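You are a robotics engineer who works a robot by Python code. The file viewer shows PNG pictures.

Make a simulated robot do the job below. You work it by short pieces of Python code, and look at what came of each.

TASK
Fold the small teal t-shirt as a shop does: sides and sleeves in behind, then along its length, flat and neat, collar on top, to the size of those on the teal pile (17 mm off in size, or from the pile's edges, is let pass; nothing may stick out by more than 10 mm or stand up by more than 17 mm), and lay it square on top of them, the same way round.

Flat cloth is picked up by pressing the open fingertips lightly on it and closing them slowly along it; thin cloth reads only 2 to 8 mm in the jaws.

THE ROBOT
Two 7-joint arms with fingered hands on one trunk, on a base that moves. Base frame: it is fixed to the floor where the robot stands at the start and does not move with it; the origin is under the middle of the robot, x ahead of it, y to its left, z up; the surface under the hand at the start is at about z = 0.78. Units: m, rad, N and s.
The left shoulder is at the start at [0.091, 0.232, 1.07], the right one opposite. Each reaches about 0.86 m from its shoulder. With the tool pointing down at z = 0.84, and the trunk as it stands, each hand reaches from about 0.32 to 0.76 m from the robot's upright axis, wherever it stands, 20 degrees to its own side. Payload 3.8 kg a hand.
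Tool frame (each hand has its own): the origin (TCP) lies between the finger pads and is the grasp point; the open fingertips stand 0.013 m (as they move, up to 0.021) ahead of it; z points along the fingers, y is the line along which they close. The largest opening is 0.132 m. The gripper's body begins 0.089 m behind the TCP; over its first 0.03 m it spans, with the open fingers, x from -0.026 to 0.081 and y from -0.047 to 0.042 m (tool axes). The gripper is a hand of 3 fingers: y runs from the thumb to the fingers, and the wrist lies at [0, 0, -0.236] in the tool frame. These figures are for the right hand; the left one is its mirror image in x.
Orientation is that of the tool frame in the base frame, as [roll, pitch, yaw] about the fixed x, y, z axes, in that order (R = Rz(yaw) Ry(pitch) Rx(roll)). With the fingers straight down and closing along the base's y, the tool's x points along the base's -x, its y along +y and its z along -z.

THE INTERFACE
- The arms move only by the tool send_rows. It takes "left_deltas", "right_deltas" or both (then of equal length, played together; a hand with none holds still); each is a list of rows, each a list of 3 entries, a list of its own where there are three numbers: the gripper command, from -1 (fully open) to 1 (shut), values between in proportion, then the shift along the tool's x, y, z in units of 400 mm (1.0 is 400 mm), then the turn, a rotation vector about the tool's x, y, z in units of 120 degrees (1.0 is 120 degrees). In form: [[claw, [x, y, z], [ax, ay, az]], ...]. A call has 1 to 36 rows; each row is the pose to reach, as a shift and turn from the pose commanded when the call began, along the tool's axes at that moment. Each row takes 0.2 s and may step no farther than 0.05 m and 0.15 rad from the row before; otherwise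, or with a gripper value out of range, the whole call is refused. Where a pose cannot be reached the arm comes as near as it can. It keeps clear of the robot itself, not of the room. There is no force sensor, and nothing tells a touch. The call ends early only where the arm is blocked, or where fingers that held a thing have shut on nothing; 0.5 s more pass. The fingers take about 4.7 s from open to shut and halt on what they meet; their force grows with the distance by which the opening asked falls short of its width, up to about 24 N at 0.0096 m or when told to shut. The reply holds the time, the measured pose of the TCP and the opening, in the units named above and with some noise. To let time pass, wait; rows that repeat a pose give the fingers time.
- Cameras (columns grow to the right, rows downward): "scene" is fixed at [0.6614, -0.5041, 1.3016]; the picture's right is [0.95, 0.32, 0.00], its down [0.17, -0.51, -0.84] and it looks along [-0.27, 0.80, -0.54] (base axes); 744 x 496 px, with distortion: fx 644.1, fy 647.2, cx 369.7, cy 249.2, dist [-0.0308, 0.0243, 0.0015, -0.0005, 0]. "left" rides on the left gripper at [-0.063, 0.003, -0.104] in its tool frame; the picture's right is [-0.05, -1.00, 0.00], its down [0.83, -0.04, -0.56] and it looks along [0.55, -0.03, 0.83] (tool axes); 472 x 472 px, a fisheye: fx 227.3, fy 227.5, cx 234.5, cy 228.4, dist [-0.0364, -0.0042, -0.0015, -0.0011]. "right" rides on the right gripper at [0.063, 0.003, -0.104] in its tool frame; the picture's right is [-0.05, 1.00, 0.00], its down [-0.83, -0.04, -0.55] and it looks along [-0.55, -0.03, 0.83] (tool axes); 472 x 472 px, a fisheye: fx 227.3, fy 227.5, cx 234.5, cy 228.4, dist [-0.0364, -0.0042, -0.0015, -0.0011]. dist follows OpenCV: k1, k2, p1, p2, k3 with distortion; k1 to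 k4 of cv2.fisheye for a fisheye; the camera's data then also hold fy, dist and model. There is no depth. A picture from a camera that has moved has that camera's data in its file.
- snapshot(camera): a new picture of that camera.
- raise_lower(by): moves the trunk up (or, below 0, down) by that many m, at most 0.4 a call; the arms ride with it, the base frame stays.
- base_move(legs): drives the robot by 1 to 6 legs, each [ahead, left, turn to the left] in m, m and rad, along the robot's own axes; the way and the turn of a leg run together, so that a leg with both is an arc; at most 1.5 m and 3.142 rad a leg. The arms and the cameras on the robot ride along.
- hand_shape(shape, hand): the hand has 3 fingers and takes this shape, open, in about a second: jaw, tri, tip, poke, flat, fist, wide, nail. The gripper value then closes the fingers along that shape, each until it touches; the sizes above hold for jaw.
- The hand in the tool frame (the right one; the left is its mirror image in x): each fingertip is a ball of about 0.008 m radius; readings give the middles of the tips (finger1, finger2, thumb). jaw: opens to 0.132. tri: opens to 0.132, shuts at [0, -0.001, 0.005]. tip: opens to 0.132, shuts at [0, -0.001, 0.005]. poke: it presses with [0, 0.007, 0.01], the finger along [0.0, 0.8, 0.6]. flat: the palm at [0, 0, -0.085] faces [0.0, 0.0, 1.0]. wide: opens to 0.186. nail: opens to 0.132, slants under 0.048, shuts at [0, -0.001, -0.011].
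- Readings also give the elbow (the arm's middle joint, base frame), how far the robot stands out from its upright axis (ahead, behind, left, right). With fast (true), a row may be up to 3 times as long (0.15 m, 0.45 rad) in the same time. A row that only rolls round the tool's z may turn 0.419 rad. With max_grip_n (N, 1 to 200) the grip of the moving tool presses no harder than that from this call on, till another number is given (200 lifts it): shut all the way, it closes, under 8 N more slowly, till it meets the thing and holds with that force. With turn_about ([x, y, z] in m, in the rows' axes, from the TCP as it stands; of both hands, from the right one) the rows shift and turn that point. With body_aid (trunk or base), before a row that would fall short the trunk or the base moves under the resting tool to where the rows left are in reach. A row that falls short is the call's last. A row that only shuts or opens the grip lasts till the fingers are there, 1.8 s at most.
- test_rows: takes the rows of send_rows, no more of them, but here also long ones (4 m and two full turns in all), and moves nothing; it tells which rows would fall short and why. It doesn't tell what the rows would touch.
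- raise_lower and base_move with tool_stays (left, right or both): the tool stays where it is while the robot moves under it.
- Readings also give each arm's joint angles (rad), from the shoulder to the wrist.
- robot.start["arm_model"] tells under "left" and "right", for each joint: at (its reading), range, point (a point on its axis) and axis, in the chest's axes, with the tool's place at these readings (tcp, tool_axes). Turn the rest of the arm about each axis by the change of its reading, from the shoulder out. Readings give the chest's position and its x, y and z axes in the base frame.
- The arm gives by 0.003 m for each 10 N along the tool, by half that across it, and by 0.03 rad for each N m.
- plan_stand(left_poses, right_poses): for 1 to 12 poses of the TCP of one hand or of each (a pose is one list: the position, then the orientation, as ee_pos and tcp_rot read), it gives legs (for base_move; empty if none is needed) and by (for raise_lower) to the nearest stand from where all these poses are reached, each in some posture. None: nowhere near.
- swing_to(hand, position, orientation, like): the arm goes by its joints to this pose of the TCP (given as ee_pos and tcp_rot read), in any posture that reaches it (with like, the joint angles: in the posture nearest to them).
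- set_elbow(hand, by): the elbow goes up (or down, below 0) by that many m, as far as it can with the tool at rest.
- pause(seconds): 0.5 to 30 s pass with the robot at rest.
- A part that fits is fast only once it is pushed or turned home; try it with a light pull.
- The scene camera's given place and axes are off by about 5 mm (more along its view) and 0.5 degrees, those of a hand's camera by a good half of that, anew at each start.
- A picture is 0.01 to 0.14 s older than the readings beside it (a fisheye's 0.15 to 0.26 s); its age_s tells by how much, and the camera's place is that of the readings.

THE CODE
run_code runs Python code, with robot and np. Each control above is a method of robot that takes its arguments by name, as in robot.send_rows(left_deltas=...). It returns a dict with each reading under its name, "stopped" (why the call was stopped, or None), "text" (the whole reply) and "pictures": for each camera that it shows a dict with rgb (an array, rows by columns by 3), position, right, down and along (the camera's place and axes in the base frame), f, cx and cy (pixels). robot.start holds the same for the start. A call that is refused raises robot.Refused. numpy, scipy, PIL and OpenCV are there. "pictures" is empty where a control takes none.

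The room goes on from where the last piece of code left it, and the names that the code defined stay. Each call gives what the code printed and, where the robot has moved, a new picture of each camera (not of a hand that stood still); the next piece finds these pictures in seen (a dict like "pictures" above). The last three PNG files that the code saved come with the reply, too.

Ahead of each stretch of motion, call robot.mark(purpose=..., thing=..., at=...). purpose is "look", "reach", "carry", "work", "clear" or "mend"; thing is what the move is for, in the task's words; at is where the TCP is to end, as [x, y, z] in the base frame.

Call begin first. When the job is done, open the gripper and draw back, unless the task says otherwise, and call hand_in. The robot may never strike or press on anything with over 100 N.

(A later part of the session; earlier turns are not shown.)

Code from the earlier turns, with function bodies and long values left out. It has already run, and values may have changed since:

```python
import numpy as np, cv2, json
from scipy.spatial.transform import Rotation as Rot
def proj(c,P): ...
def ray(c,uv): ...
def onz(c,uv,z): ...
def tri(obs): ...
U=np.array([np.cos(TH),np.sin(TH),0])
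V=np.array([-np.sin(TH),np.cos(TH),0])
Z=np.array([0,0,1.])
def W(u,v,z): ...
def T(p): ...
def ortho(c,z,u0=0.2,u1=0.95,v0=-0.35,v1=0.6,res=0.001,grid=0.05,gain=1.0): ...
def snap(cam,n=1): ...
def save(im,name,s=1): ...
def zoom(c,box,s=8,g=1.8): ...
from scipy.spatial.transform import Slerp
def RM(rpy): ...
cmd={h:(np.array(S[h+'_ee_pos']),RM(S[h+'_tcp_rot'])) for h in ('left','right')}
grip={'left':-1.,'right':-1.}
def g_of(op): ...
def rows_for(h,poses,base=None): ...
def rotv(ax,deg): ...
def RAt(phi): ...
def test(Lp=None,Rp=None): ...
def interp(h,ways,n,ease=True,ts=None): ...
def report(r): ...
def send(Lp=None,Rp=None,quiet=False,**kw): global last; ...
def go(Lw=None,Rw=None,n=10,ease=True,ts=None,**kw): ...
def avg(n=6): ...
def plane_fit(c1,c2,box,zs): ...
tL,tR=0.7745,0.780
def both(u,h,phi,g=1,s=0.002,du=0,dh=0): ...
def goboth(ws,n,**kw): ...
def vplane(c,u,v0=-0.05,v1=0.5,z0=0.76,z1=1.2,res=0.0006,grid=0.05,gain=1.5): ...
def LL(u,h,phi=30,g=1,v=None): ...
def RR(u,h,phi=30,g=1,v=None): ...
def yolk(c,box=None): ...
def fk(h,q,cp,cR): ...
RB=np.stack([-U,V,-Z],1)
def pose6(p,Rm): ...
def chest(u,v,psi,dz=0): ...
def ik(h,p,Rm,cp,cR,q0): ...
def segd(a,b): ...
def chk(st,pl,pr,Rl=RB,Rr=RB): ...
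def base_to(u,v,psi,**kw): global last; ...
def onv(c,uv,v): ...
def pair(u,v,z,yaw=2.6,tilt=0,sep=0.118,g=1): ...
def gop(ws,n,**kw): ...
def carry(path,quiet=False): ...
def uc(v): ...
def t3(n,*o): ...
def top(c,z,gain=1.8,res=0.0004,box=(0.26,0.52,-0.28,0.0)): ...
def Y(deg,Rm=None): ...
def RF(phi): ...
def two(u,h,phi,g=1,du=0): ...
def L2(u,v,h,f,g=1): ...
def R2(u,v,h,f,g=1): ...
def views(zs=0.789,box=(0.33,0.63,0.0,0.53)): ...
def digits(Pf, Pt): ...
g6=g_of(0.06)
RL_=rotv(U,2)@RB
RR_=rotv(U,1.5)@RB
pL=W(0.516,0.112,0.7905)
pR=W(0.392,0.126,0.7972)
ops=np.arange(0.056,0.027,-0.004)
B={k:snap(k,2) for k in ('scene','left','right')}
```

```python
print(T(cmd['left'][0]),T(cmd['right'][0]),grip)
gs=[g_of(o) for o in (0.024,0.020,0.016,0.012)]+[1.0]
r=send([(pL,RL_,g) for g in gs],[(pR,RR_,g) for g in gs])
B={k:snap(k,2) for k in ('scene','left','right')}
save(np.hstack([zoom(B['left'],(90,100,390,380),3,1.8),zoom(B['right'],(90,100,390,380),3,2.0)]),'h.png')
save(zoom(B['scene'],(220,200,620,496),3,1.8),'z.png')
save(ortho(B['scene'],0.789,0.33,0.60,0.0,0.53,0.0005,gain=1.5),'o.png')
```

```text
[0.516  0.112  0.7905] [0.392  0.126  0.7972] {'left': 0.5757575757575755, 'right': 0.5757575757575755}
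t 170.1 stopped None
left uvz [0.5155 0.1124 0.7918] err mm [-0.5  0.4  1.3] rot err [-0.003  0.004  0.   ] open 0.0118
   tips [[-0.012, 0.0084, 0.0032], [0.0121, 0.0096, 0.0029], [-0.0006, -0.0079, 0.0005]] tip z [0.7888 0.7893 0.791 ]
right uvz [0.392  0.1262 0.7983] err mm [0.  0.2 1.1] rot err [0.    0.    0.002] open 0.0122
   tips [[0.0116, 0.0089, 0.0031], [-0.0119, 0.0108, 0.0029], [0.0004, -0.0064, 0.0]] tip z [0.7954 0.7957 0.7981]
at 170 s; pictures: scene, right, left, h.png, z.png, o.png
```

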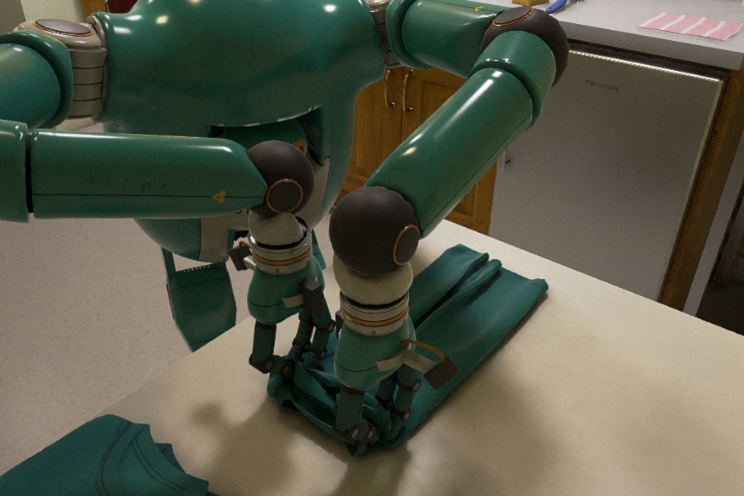

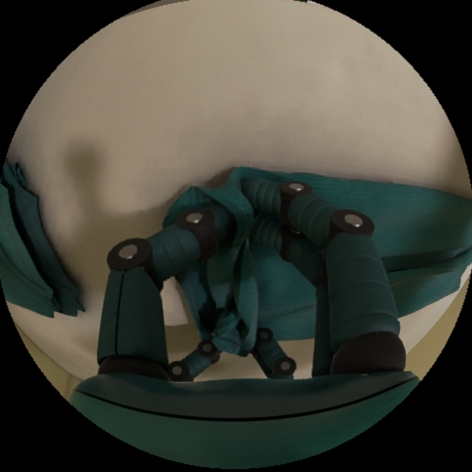

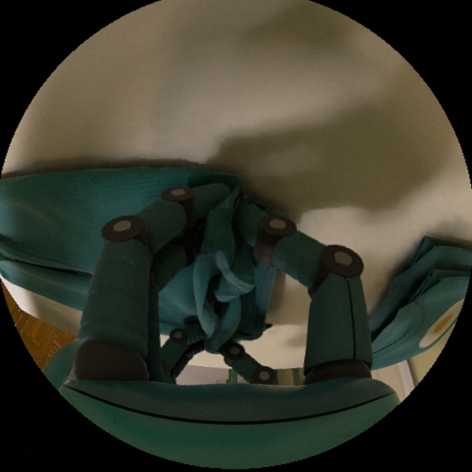

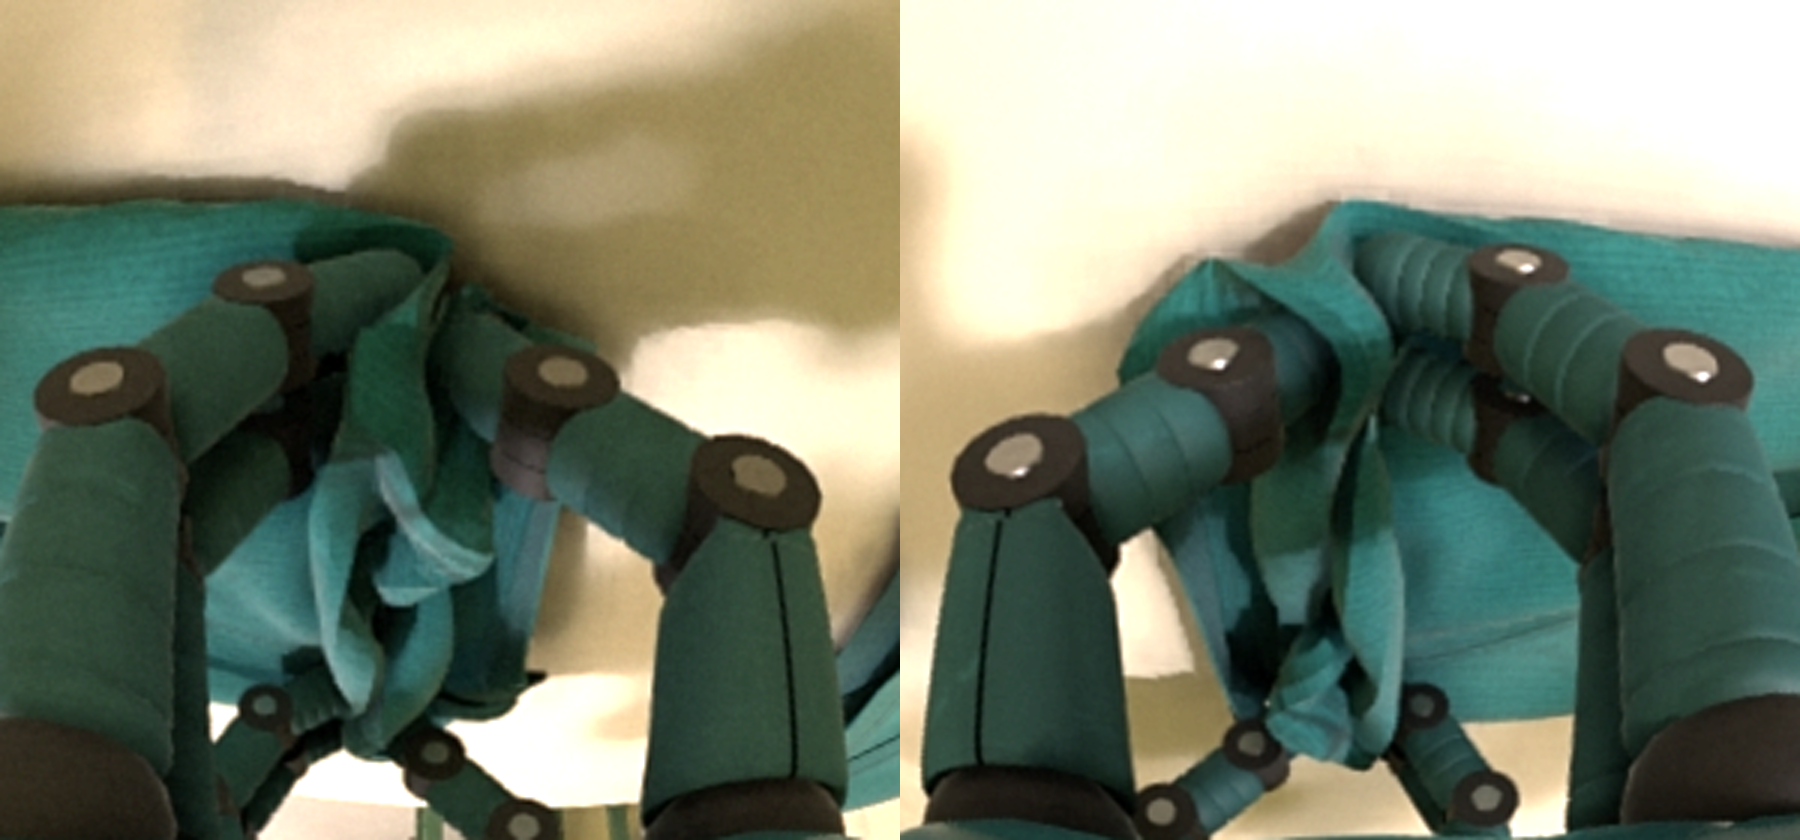

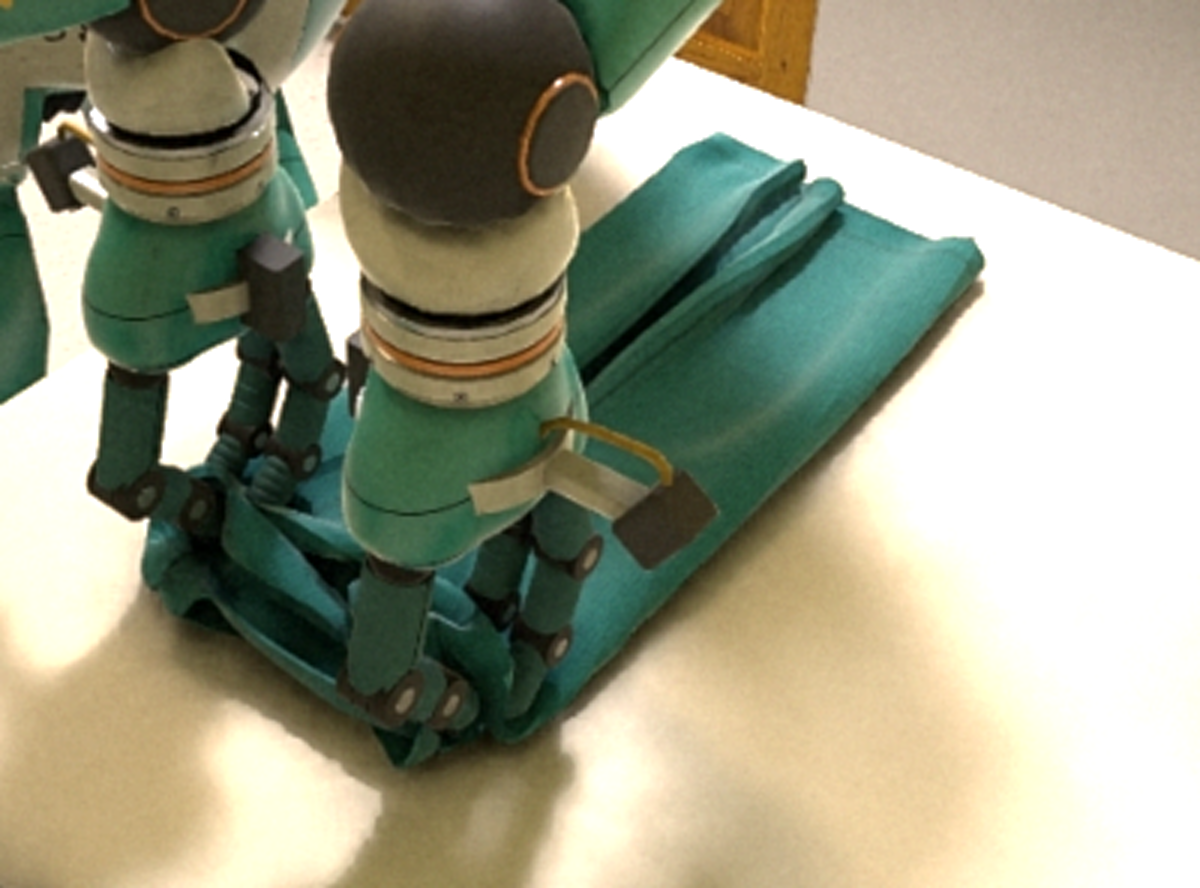

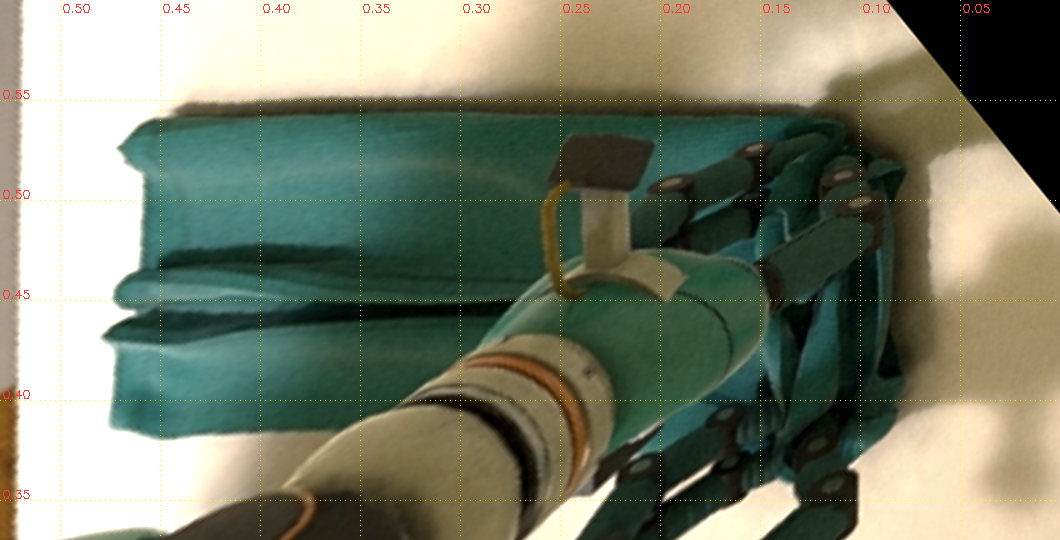

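```python
def PW(vR,h,tilt,du=0.0,dv=-0.014,g=1,sep=0.124):
    Rm=rotv(U,tilt)@RB
    return (W(0.454+du+sep/2,vR+dv,tL+h),Rm,g),(W(0.454+du-sep/2,vR,tR+h),Rm,g)
ws=[PW(0.145,0.05,4,0.001,-0.013),PW(0.20,0.105,0,0.003,-0.008),PW(0.255,0.135,-10,0.005,-0.002)]
robot.mark(purpose='work',thing='fold the small teal t-shirt along its length',at=ws[-1][1][0].tolist())
r=gop(ws,10)
B={k:snap(k,2) for k in ('scene','left','right')}
save(np.hstack([zoom(B['left'],(20,60,452,400),2,1.8),zoom(B['right'],(20,60,452,400),2,2.0)]),'h.png')
save(zoom(B['scene'],(220,160,620,456),3,1.8),'z.png')
```

```text
t 172.7 stopped None
left uvz [0.5204 0.2525 0.9097] err mm [-0.6 -0.5  0.2] rot err [-0.003  0.002  0.001] open 0.0109
   tips [[-0.0119, 0.0079, 0.0039], [0.0121, 0.0092, 0.0029], [-0.0006, -0.0079, 0.0005]] tip z [0.9044 0.9052 0.9106]
right uvz [0.3971 0.2547 0.9155] err mm [ 0.1 -0.3  0.5] rot err [-0.    -0.     0.002] open 0.0102
   tips [[0.0121, 0.0079, 0.0024], [-0.0126, 0.0102, 0.0031], [0.0, -0.0069, 0.0015]] tip z [0.9118 0.9107 0.9152]
at 173 s; pictures: scene, right, left, h.png, z.png
```

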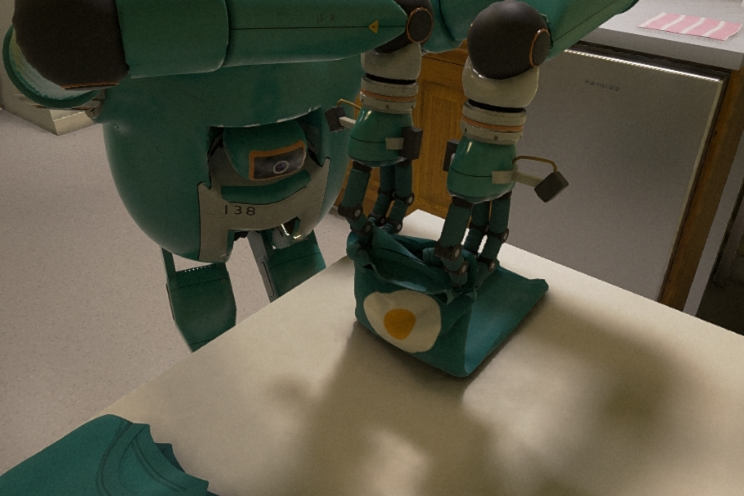

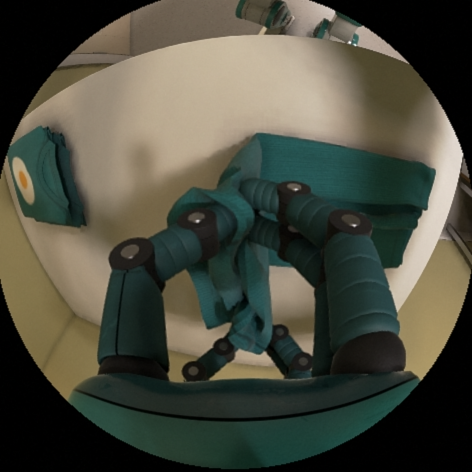

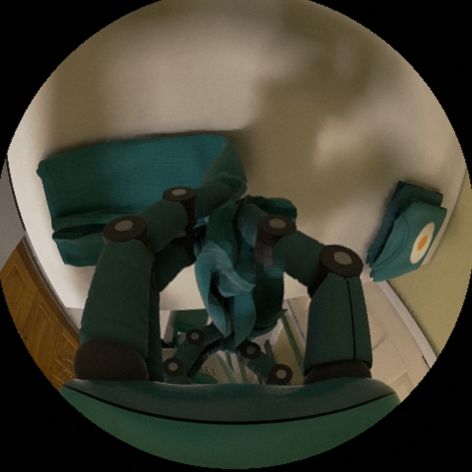

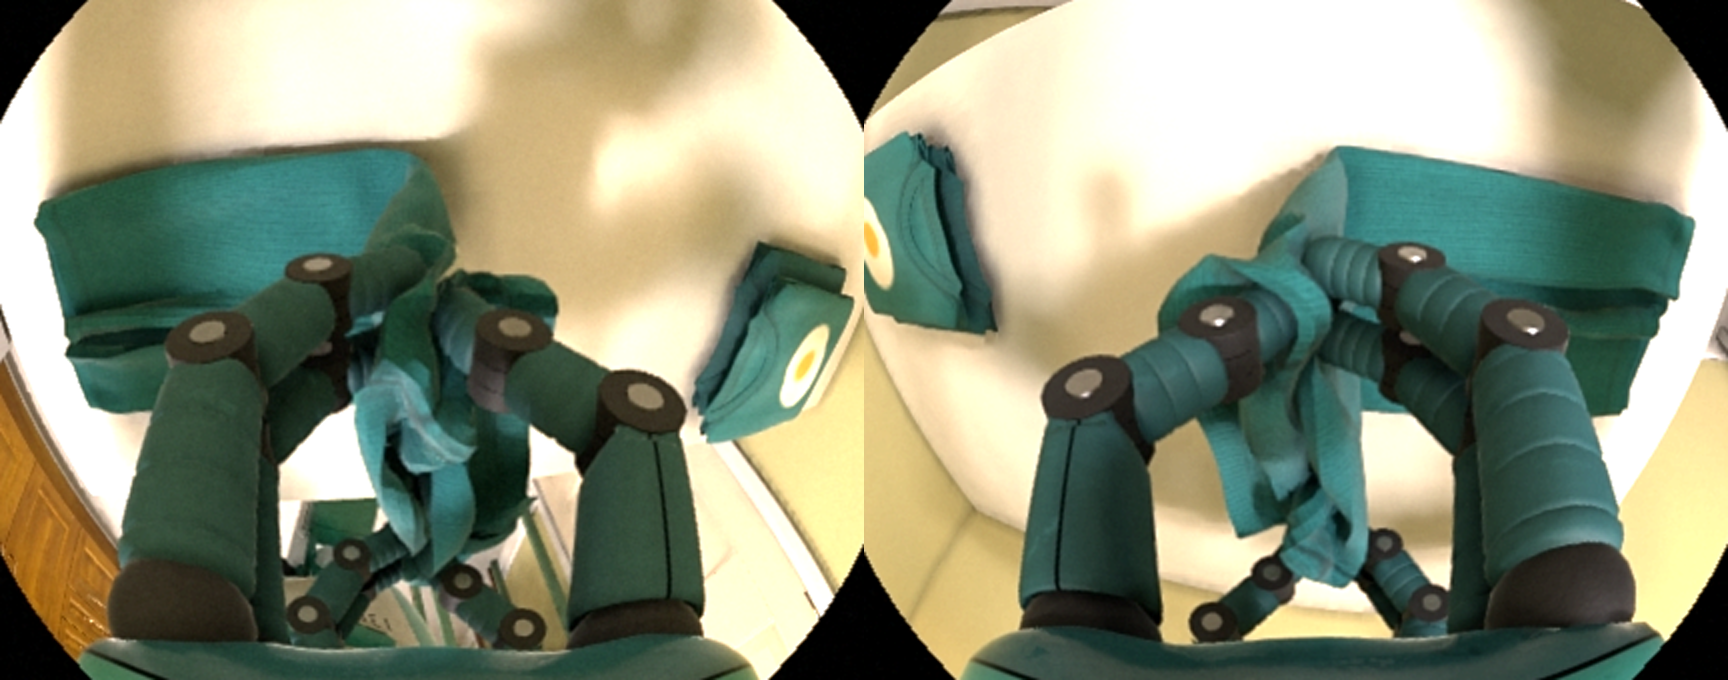

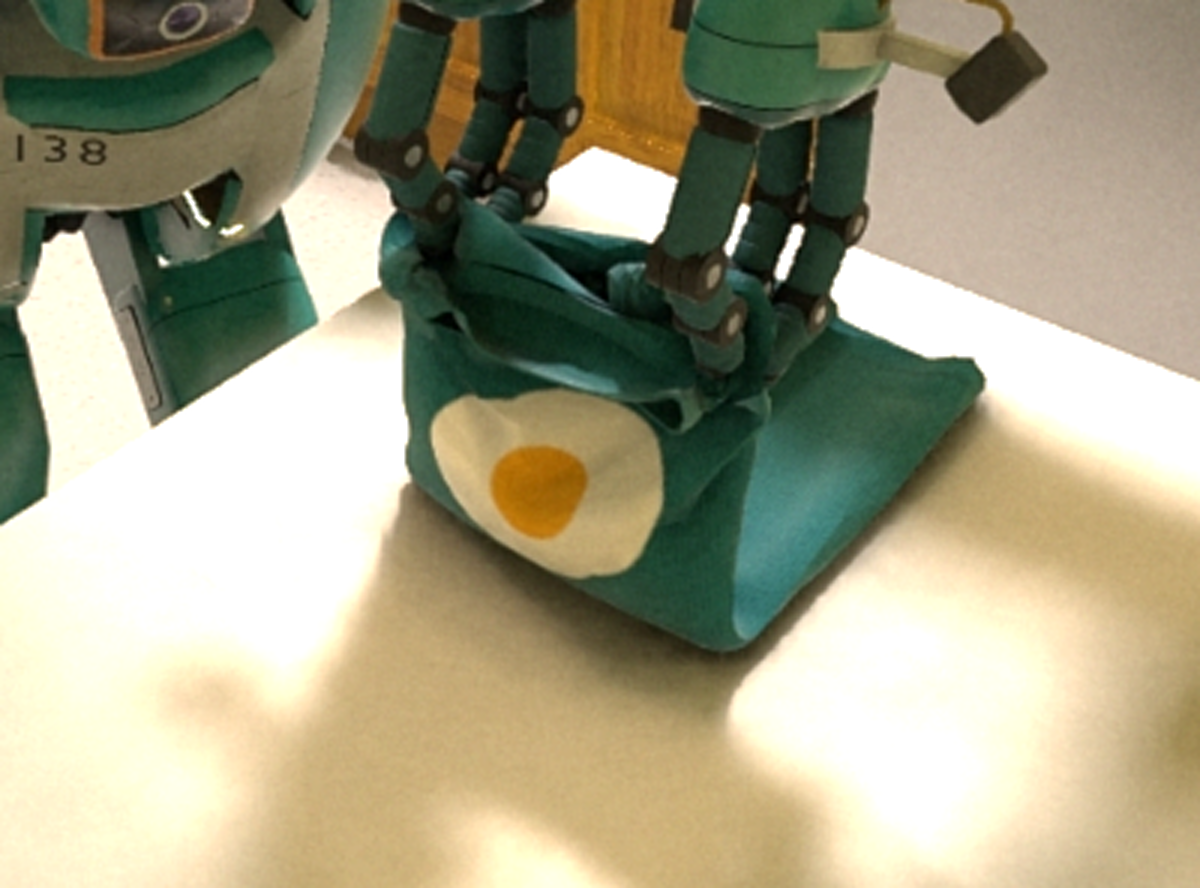

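```python
c=B['scene']
def onv(c,uv,v):
    d=ray(c,uv); o=np.array(c['position']); d=np.array(d).reshape(-1)[-3:]
    t=(v-o@V)/(d@V); return T(o+t*d)
yk=(220+538/3,160+490/3)
for v in (0.24,0.25,0.26): print(v,np.round(onv(c,yk,v),4))
box=(0.33,0.60,0.18,0.53)
save(np.hstack([ortho(B['left'],0.781,*box,0.0005,gain=1.6),ortho(B['right'],0.787,*box,0.0005,gain=1.8)]),'o.png')
save(ortho(B['scene'],0.787,*box,0.0005,gain=1.5),'o1.png')
```

```text
0.24 [0.4504 0.24   0.8185]
0.25 [0.4432 0.25   0.8084]
0.26 [0.436  0.26   0.7984]
at 173 s; pictures: o.png, o1.png
```

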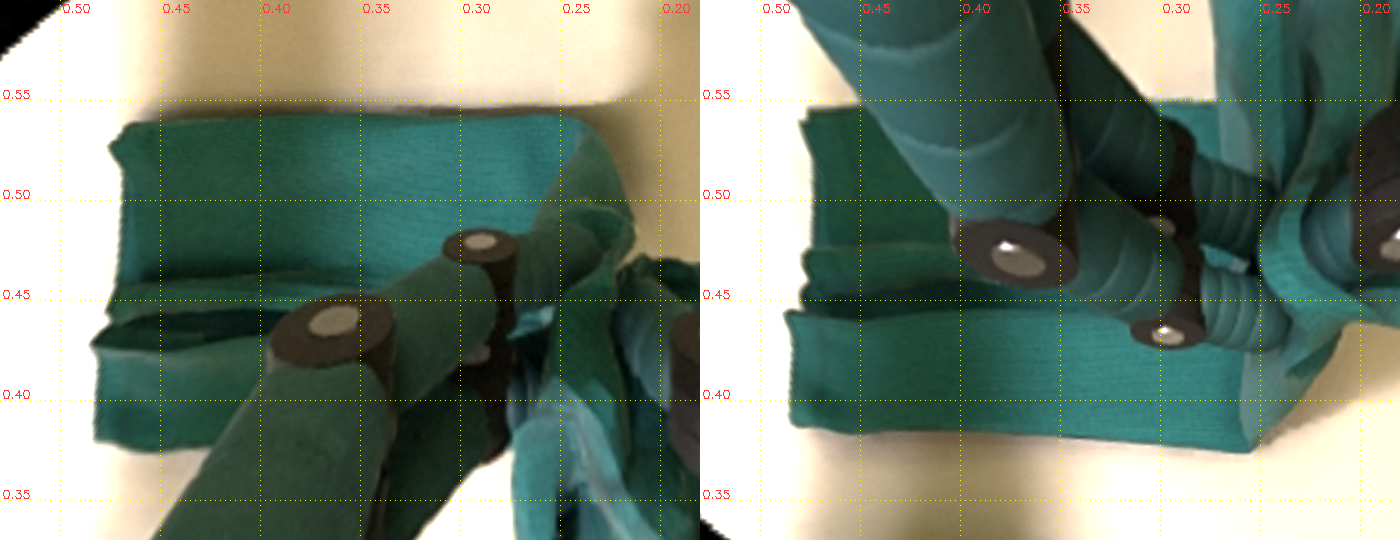

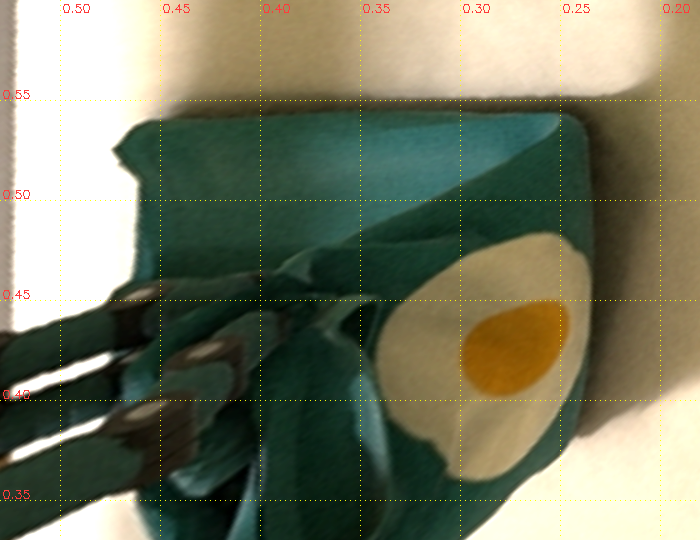

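```python
ws=[PW(0.305,0.112,-18,0.006,0.0),PW(0.35,0.075,-26,0.007,0.002),PW(0.378,0.046,-30,0.007,0.003)]
robot.mark(purpose='work',thing='fold the small teal t-shirt along its length',at=ws[-1][1][0].tolist())
r=gop(ws,9)
B={k:snap(k,2) for k in ('scene','left','right')}
save(np.hstack([zoom(B['left'],(20,60,452,400),2,1.8),zoom(B['right'],(20,60,452,400),2,2.0)]),'h.png')
save(zoom(B['scene'],(320,160,620,400),4,1.8),'z.png')
save(np.hstack([ortho(B['left'],0.795,*box,0.0005,gain=1.6),ortho(B['right'],0.80,*box,0.0005,gain=1.8),ortho(B['scene'],0.80,*box,0.0005,gain=1.5)]),'o.png')
```

```text
t 175.2 stopped None
left uvz [0.5228 0.3815 0.8209] err mm [-0.2  0.5  0.4] rot err [0.003 0.    0.005] open 0.0102
   tips [[-0.0124, 0.0075, 0.0038], [0.0121, 0.0092, 0.0029], [-0.0006, -0.0079, 0.0005]] tip z [0.8139 0.8138 0.8244]
right uvz [0.3991 0.3781 0.8261] err mm [0.1 0.1 0.1] rot err [-0.    -0.004 -0.004] open 0.0093
   tips [[0.0121, 0.0079, 0.0024], [-0.0126, 0.0102, 0.0031], [0.0, -0.0069, 0.0015]] tip z [0.82   0.8184 0.8283]
at 175 s; pictures: scene, right, left, h.png, z.png
```

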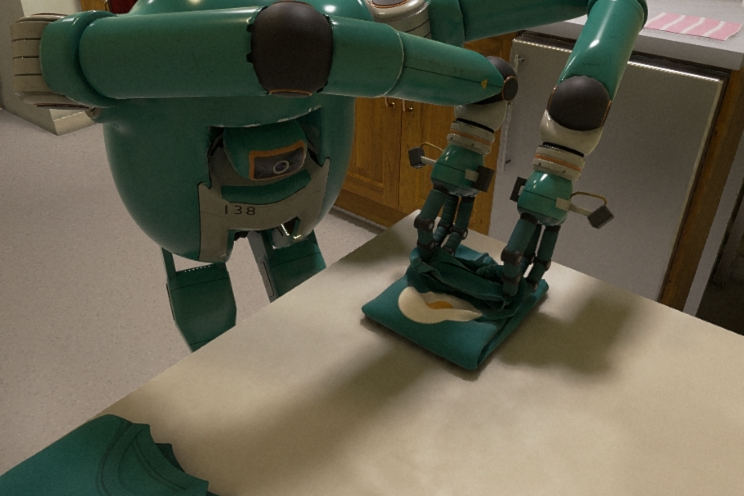

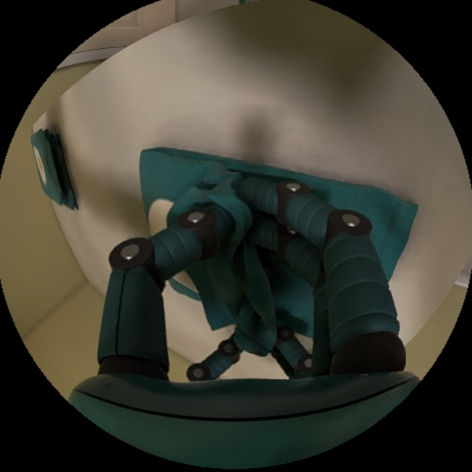

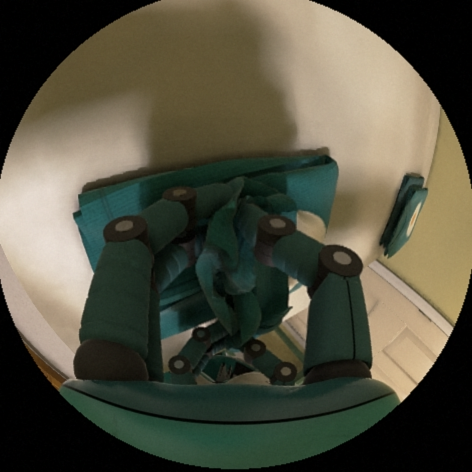

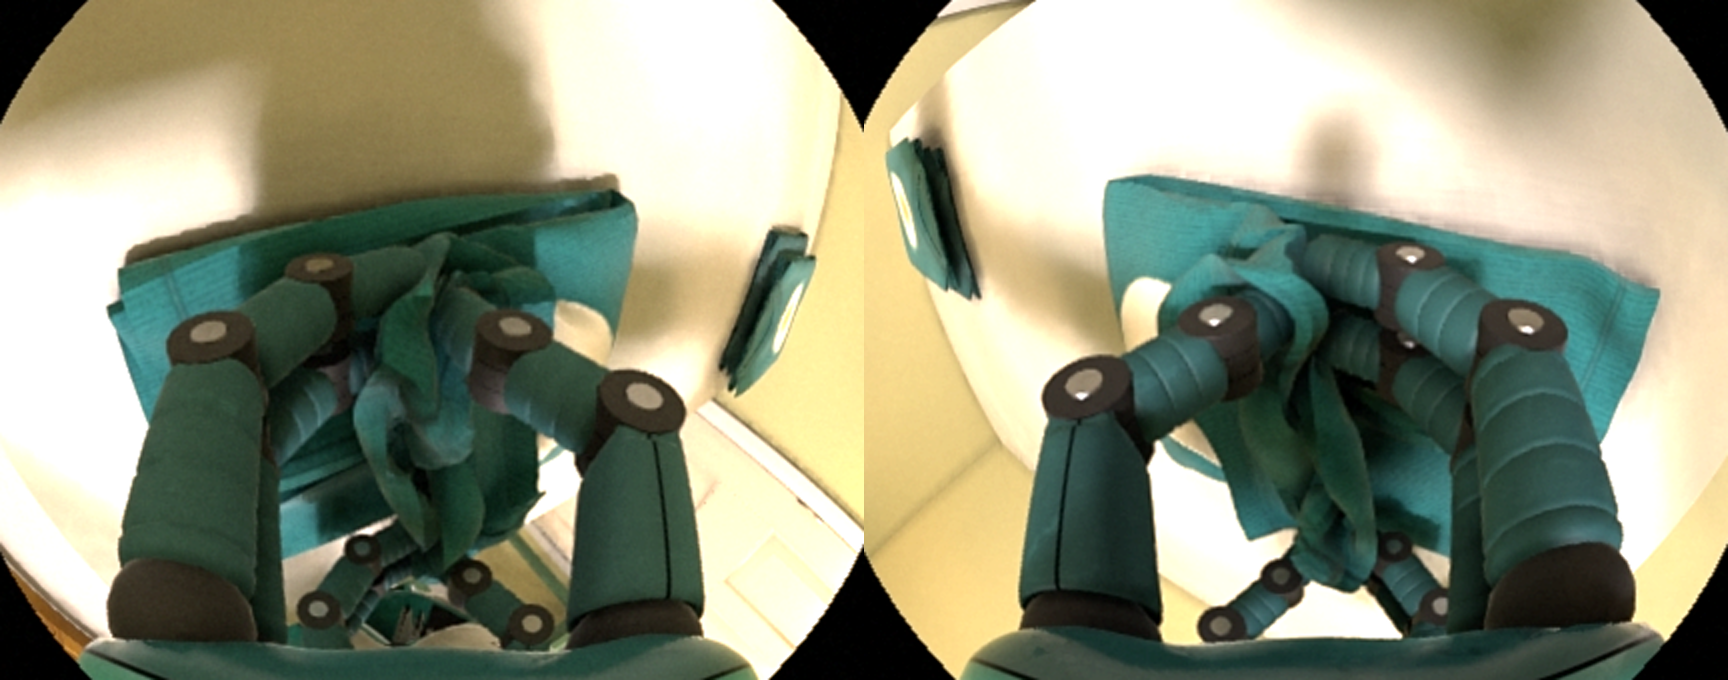

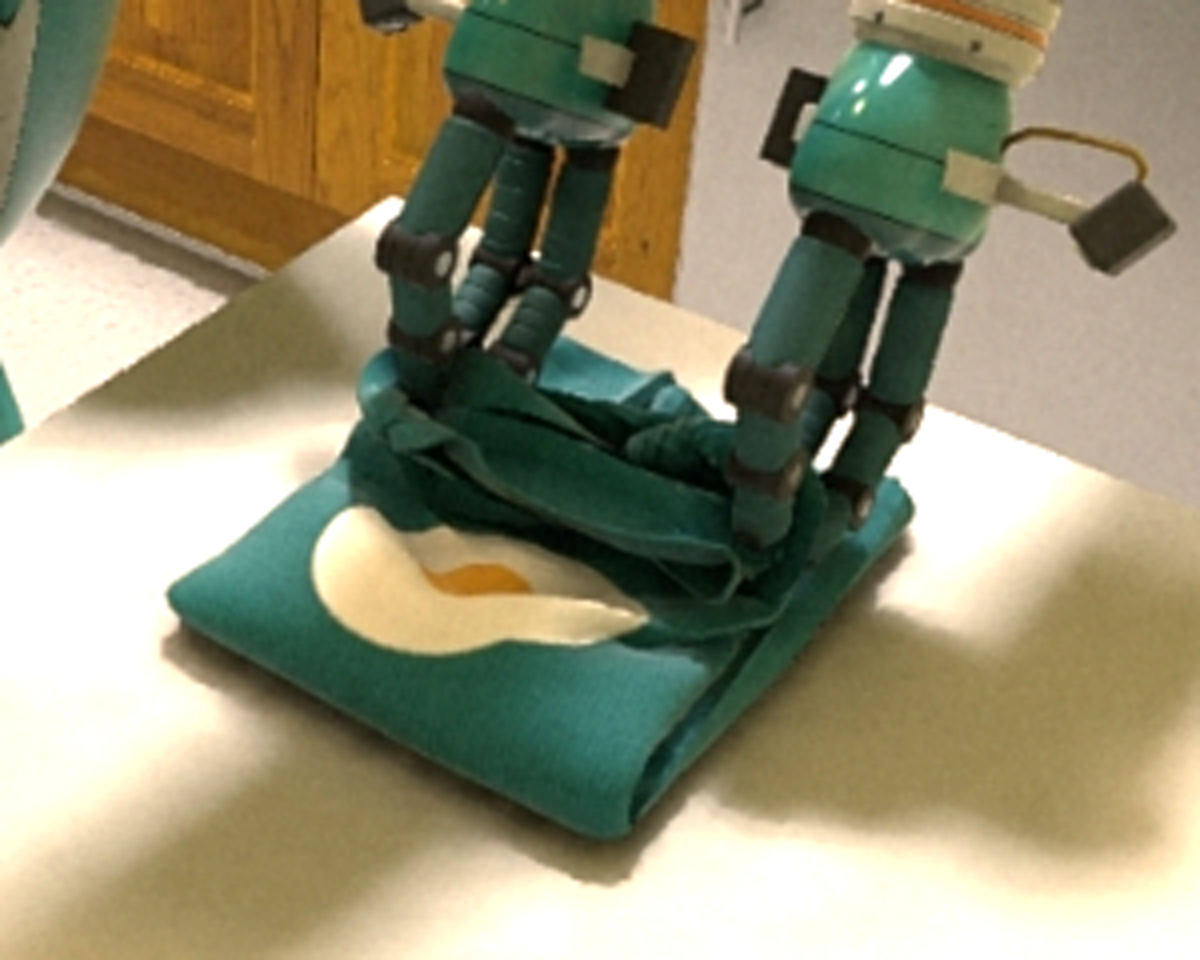

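```python
save(np.hstack([ortho(B['left'],0.786,*box,0.0005,gain=1.6),ortho(B['right'],0.792,*box,0.0005,gain=1.8)]),'o.png')
save(ortho(B['scene'],0.80,*box,0.0004,gain=1.5),'o1.png')
def hz(px,o=(320,160),s=4): return (o[0]+px[0]/s,o[1]+px[1]/s)
t3('far fold corner',(B['scene'],hz((628,820))),(B['left'],hz((628,203),(20,60),2)))
t3('near fold corner',(B['scene'],hz((170,598))),(B['right'],hz((1112-864,182),(20,60),2)))
t3('far hem corner',(B['scene'],hz((912,520))),(B['left'],hz((120,272),(20,60),2)))
```

```text
far fold corner [0.5423 0.2636 0.7923] [[-2.0, -1.8], [-0.5, -3.2]]
near fold corner [0.3766 0.2614 0.7894] [[0.3, 0.1], [-0.2, -0.3]]
far hem corner [0.538  0.4623 0.7809] [[-0.2, -0.2], [-0.2, -0.7]]
at 175 s; pictures: o.png, o1.png
```

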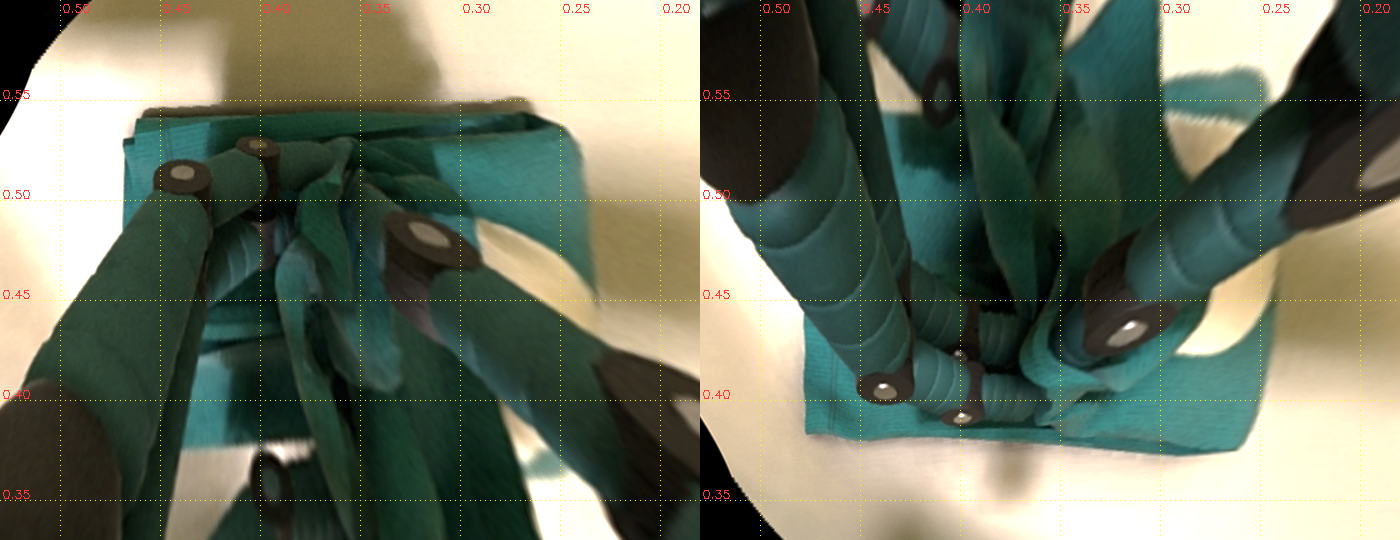

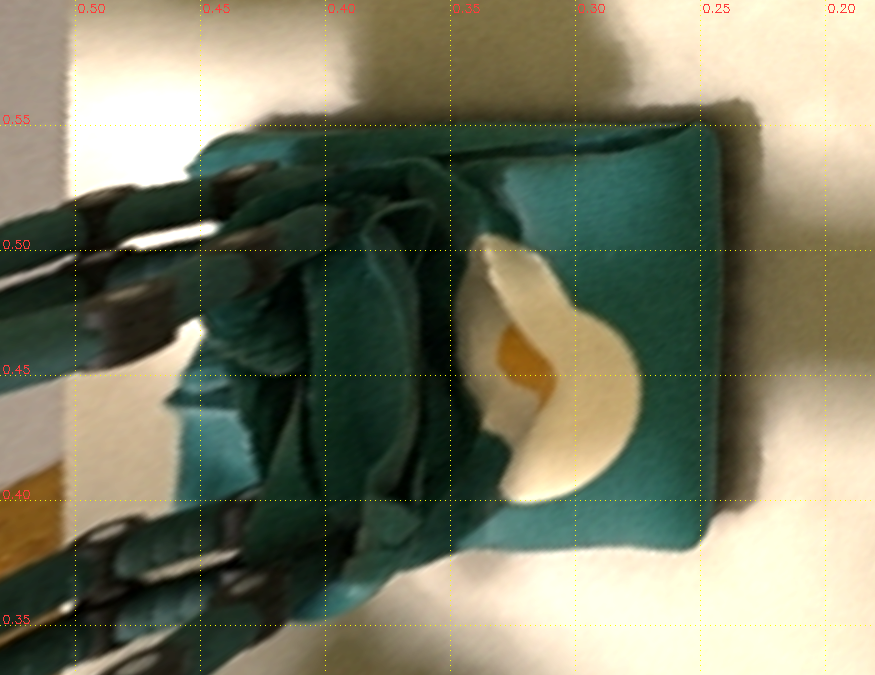

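```python
a=PW(0.390,0.044,-27,0.007,0.003)
b=PW(0.396,0.044,-22,0.007,0.003,g_of(0.022))
c_=PW(0.404,0.046,-16,0.007,0.003,g_of(0.036))
d=PW(0.411,0.056,-12,0.007,0.003,g_of(0.048))
e=PW(0.42,0.08,-8,0.007,0.003,g_of(0.056))
f=PW(0.42,0.105,-3,0.007,0.003,g_of(0.06))
def mix(p,q,s): return tuple((x[0]*(1-s)+y[0]*s,Slerp([0,1],Rot.from_matrix([x[1],y[1]]))(s).as_matrix(),x[2]*(1-s)+y[2]*s) for x,y in zip(p,q))
a0=PW(0.378,0.046,-30,0.007,0.003); a1=PW(0.391,0.044,-26,0.007,0.003,g_of(0.012))
rows=[mix(a0,a,0.5),a,a1,mix(a1,b,0.5),b,mix(b,c_,0.5),c_,mix(c_,d,0.5),d,mix(d,e,0.5),e,f]
robot.mark(purpose='clear',thing='collar end of the small teal t-shirt',at=f[1][0].tolist())
r=send([x[0] for x in rows],[x[1] for x in rows])
B={k:snap(k,2) for k in ('scene','left','right')}
save(np.hstack([zoom(B['left'],(60,80,412,380),2,1.8),zoom(B['right'],(60,80,412,380),2,2.0)]),'h.png')
save(zoom(B['scene'],(330,200,590,400),4,1.8),'z.png')
```

```text
t 178.3 stopped None
left uvz [0.5231 0.4234 0.8797] err mm [0.1 0.4 0.2] rot err [-0.003  0.    -0.004] open 0.0586
   tips [[-0.0121, 0.0385, 0.0059], [0.0119, 0.0378, 0.0052], [0.0004, -0.0387, 0.0049]] tip z [0.8717 0.8724 0.877 ]
right uvz [0.3997 0.4202 0.8853] err mm [0.7 0.2 0.3] rot err [0.001 0.002 0.   ] open 0.0592
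   tips [[0.0118, 0.0375, 0.0052], [-0.013, 0.0379, 0.0049], [-0.0002, -0.0383, 0.004]] tip z [0.8782 0.8784 0.8833]
at 178 s; pictures: scene, right, left, h.png, z.png
```

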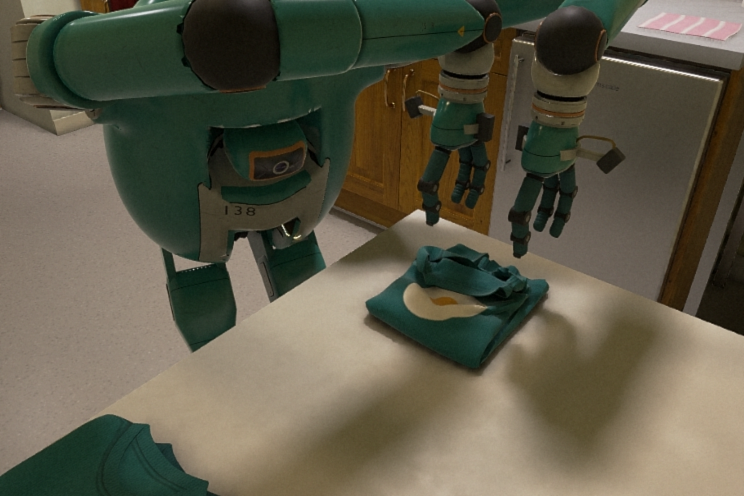

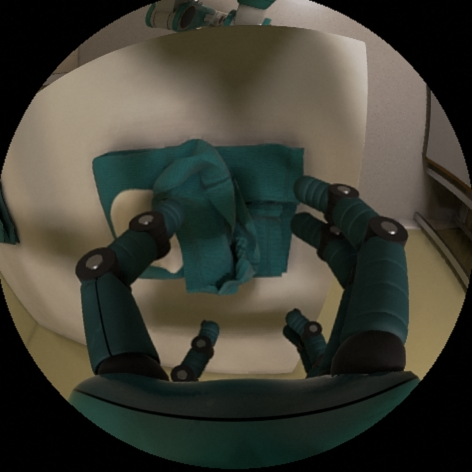

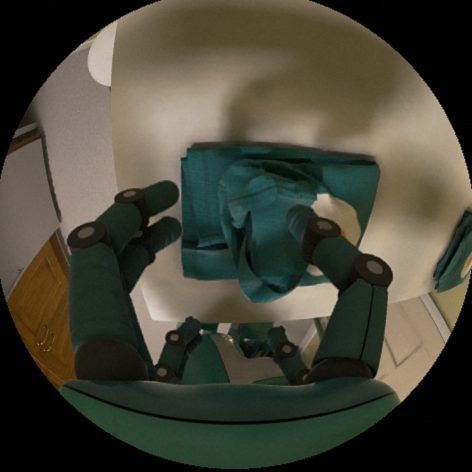

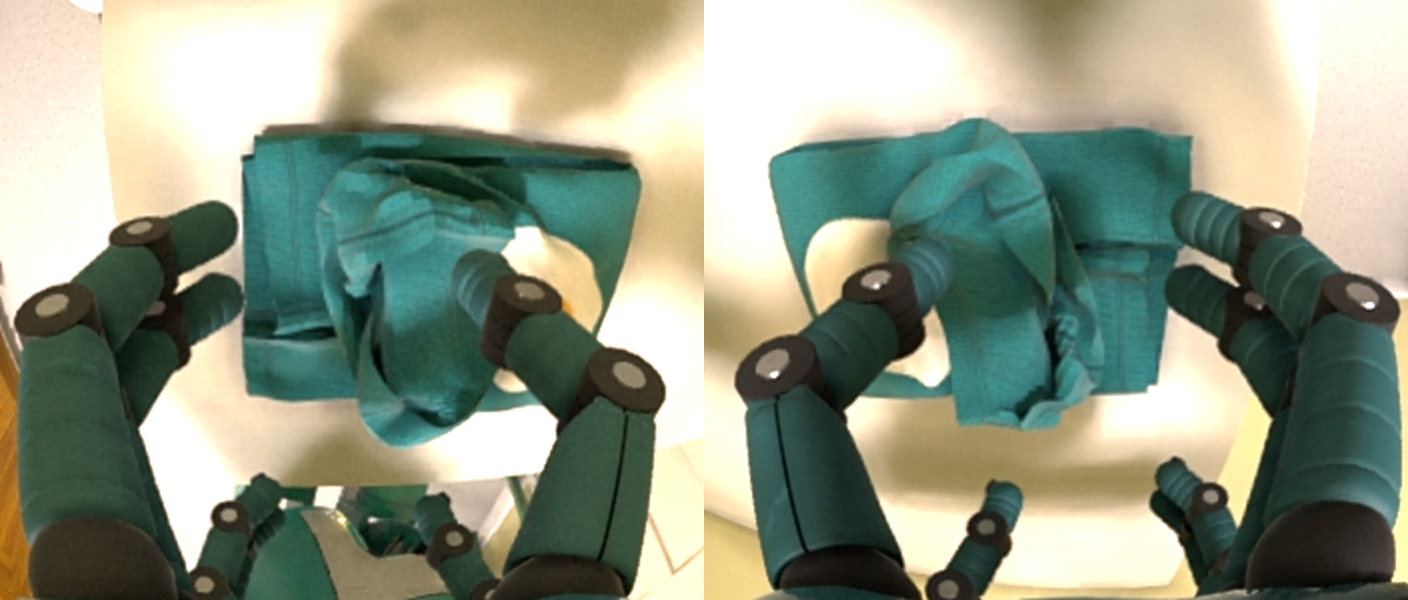

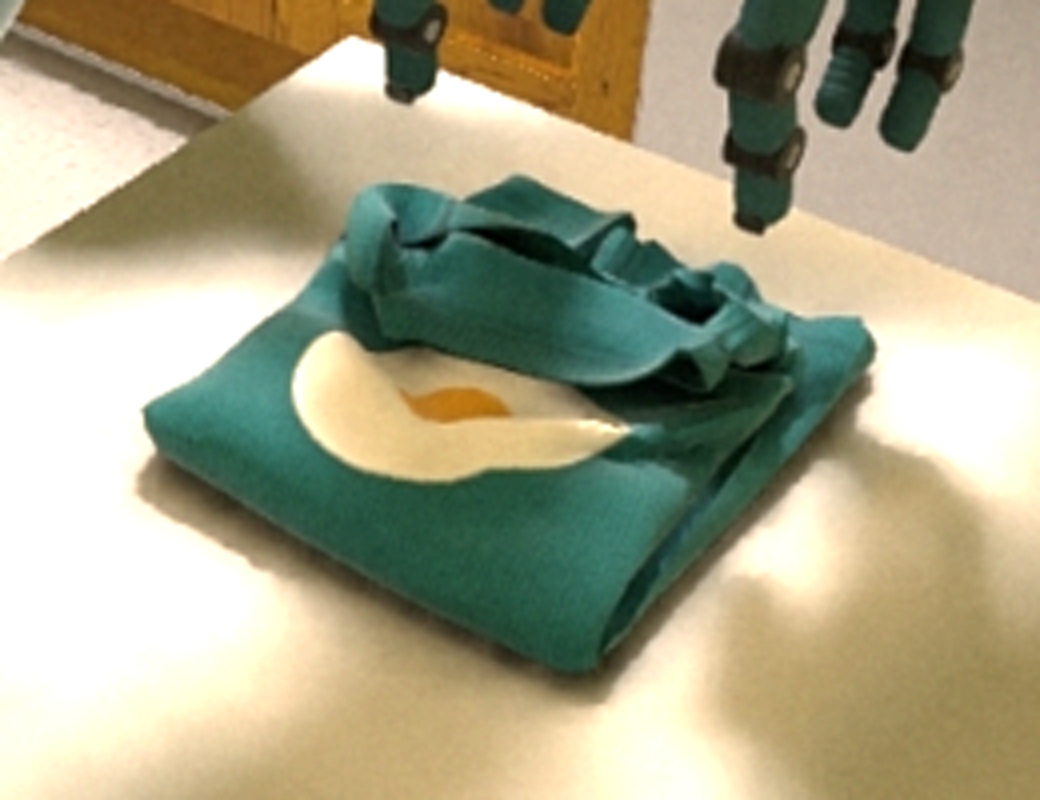

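```python
t3('far neck',(B['scene'],hz((712,392),(330,200),4)),(B['right'],hz((254,424),(60,80),2)),(B['left'],hz((517,232),(60,80),2)))
t3('near neck',(B['scene'],hz((385,338),(330,200),4)),(B['right'],hz((190,255),(60,80),2)))
t3('near corner',(B['scene'],hz((362,190),(330,200),4)),(B['right'],hz((270,120),(60,80),2)),(B['left'],hz((410,445),(60,80),2)))
t3('fold near',(B['scene'],hz((143,412),(330,200),4)),(B['right'],hz((68,160),(60,80),2)))
t3('fold far',(B['scene'],hz((597,655),(330,200),4)),(B['left'],hz((638,170),(60,80),2)))
save(np.hstack([ortho(B['left'],0.81,*box,0.0004,gain=1.6),ortho(B['right'],0.816,*box,0.0004,gain=1.8)]),'o.png')
save(np.hstack([zoom(B['left'],(190,130,370,320),5,1.8),zoom(B['right'],(120,120,300,310),5,2.0)]),'h.png')
```

```text
far neck [0.5247 0.3555 0.8314] [[-3.1, -5.4], [-1.8, -1.7], [-0.8, -10.4]]
near neck [0.4278 0.3354 0.8111] [[3.2, -0.2], [-2.9, -3.1]]
near corner [0.3735 0.3834 0.8216] [[-3.3, 0.1], [-5.0, 6.3], [-5.9, -0.4]]
fold near [0.3772 0.2676 0.7964] [[0.5, 0.1], [-0.4, -0.4]]
fold far [0.5435 0.2663 0.7924] [[-2.0, -1.4], [-0.2, -2.6]]
at 178 s; pictures: o.png, h.png
```

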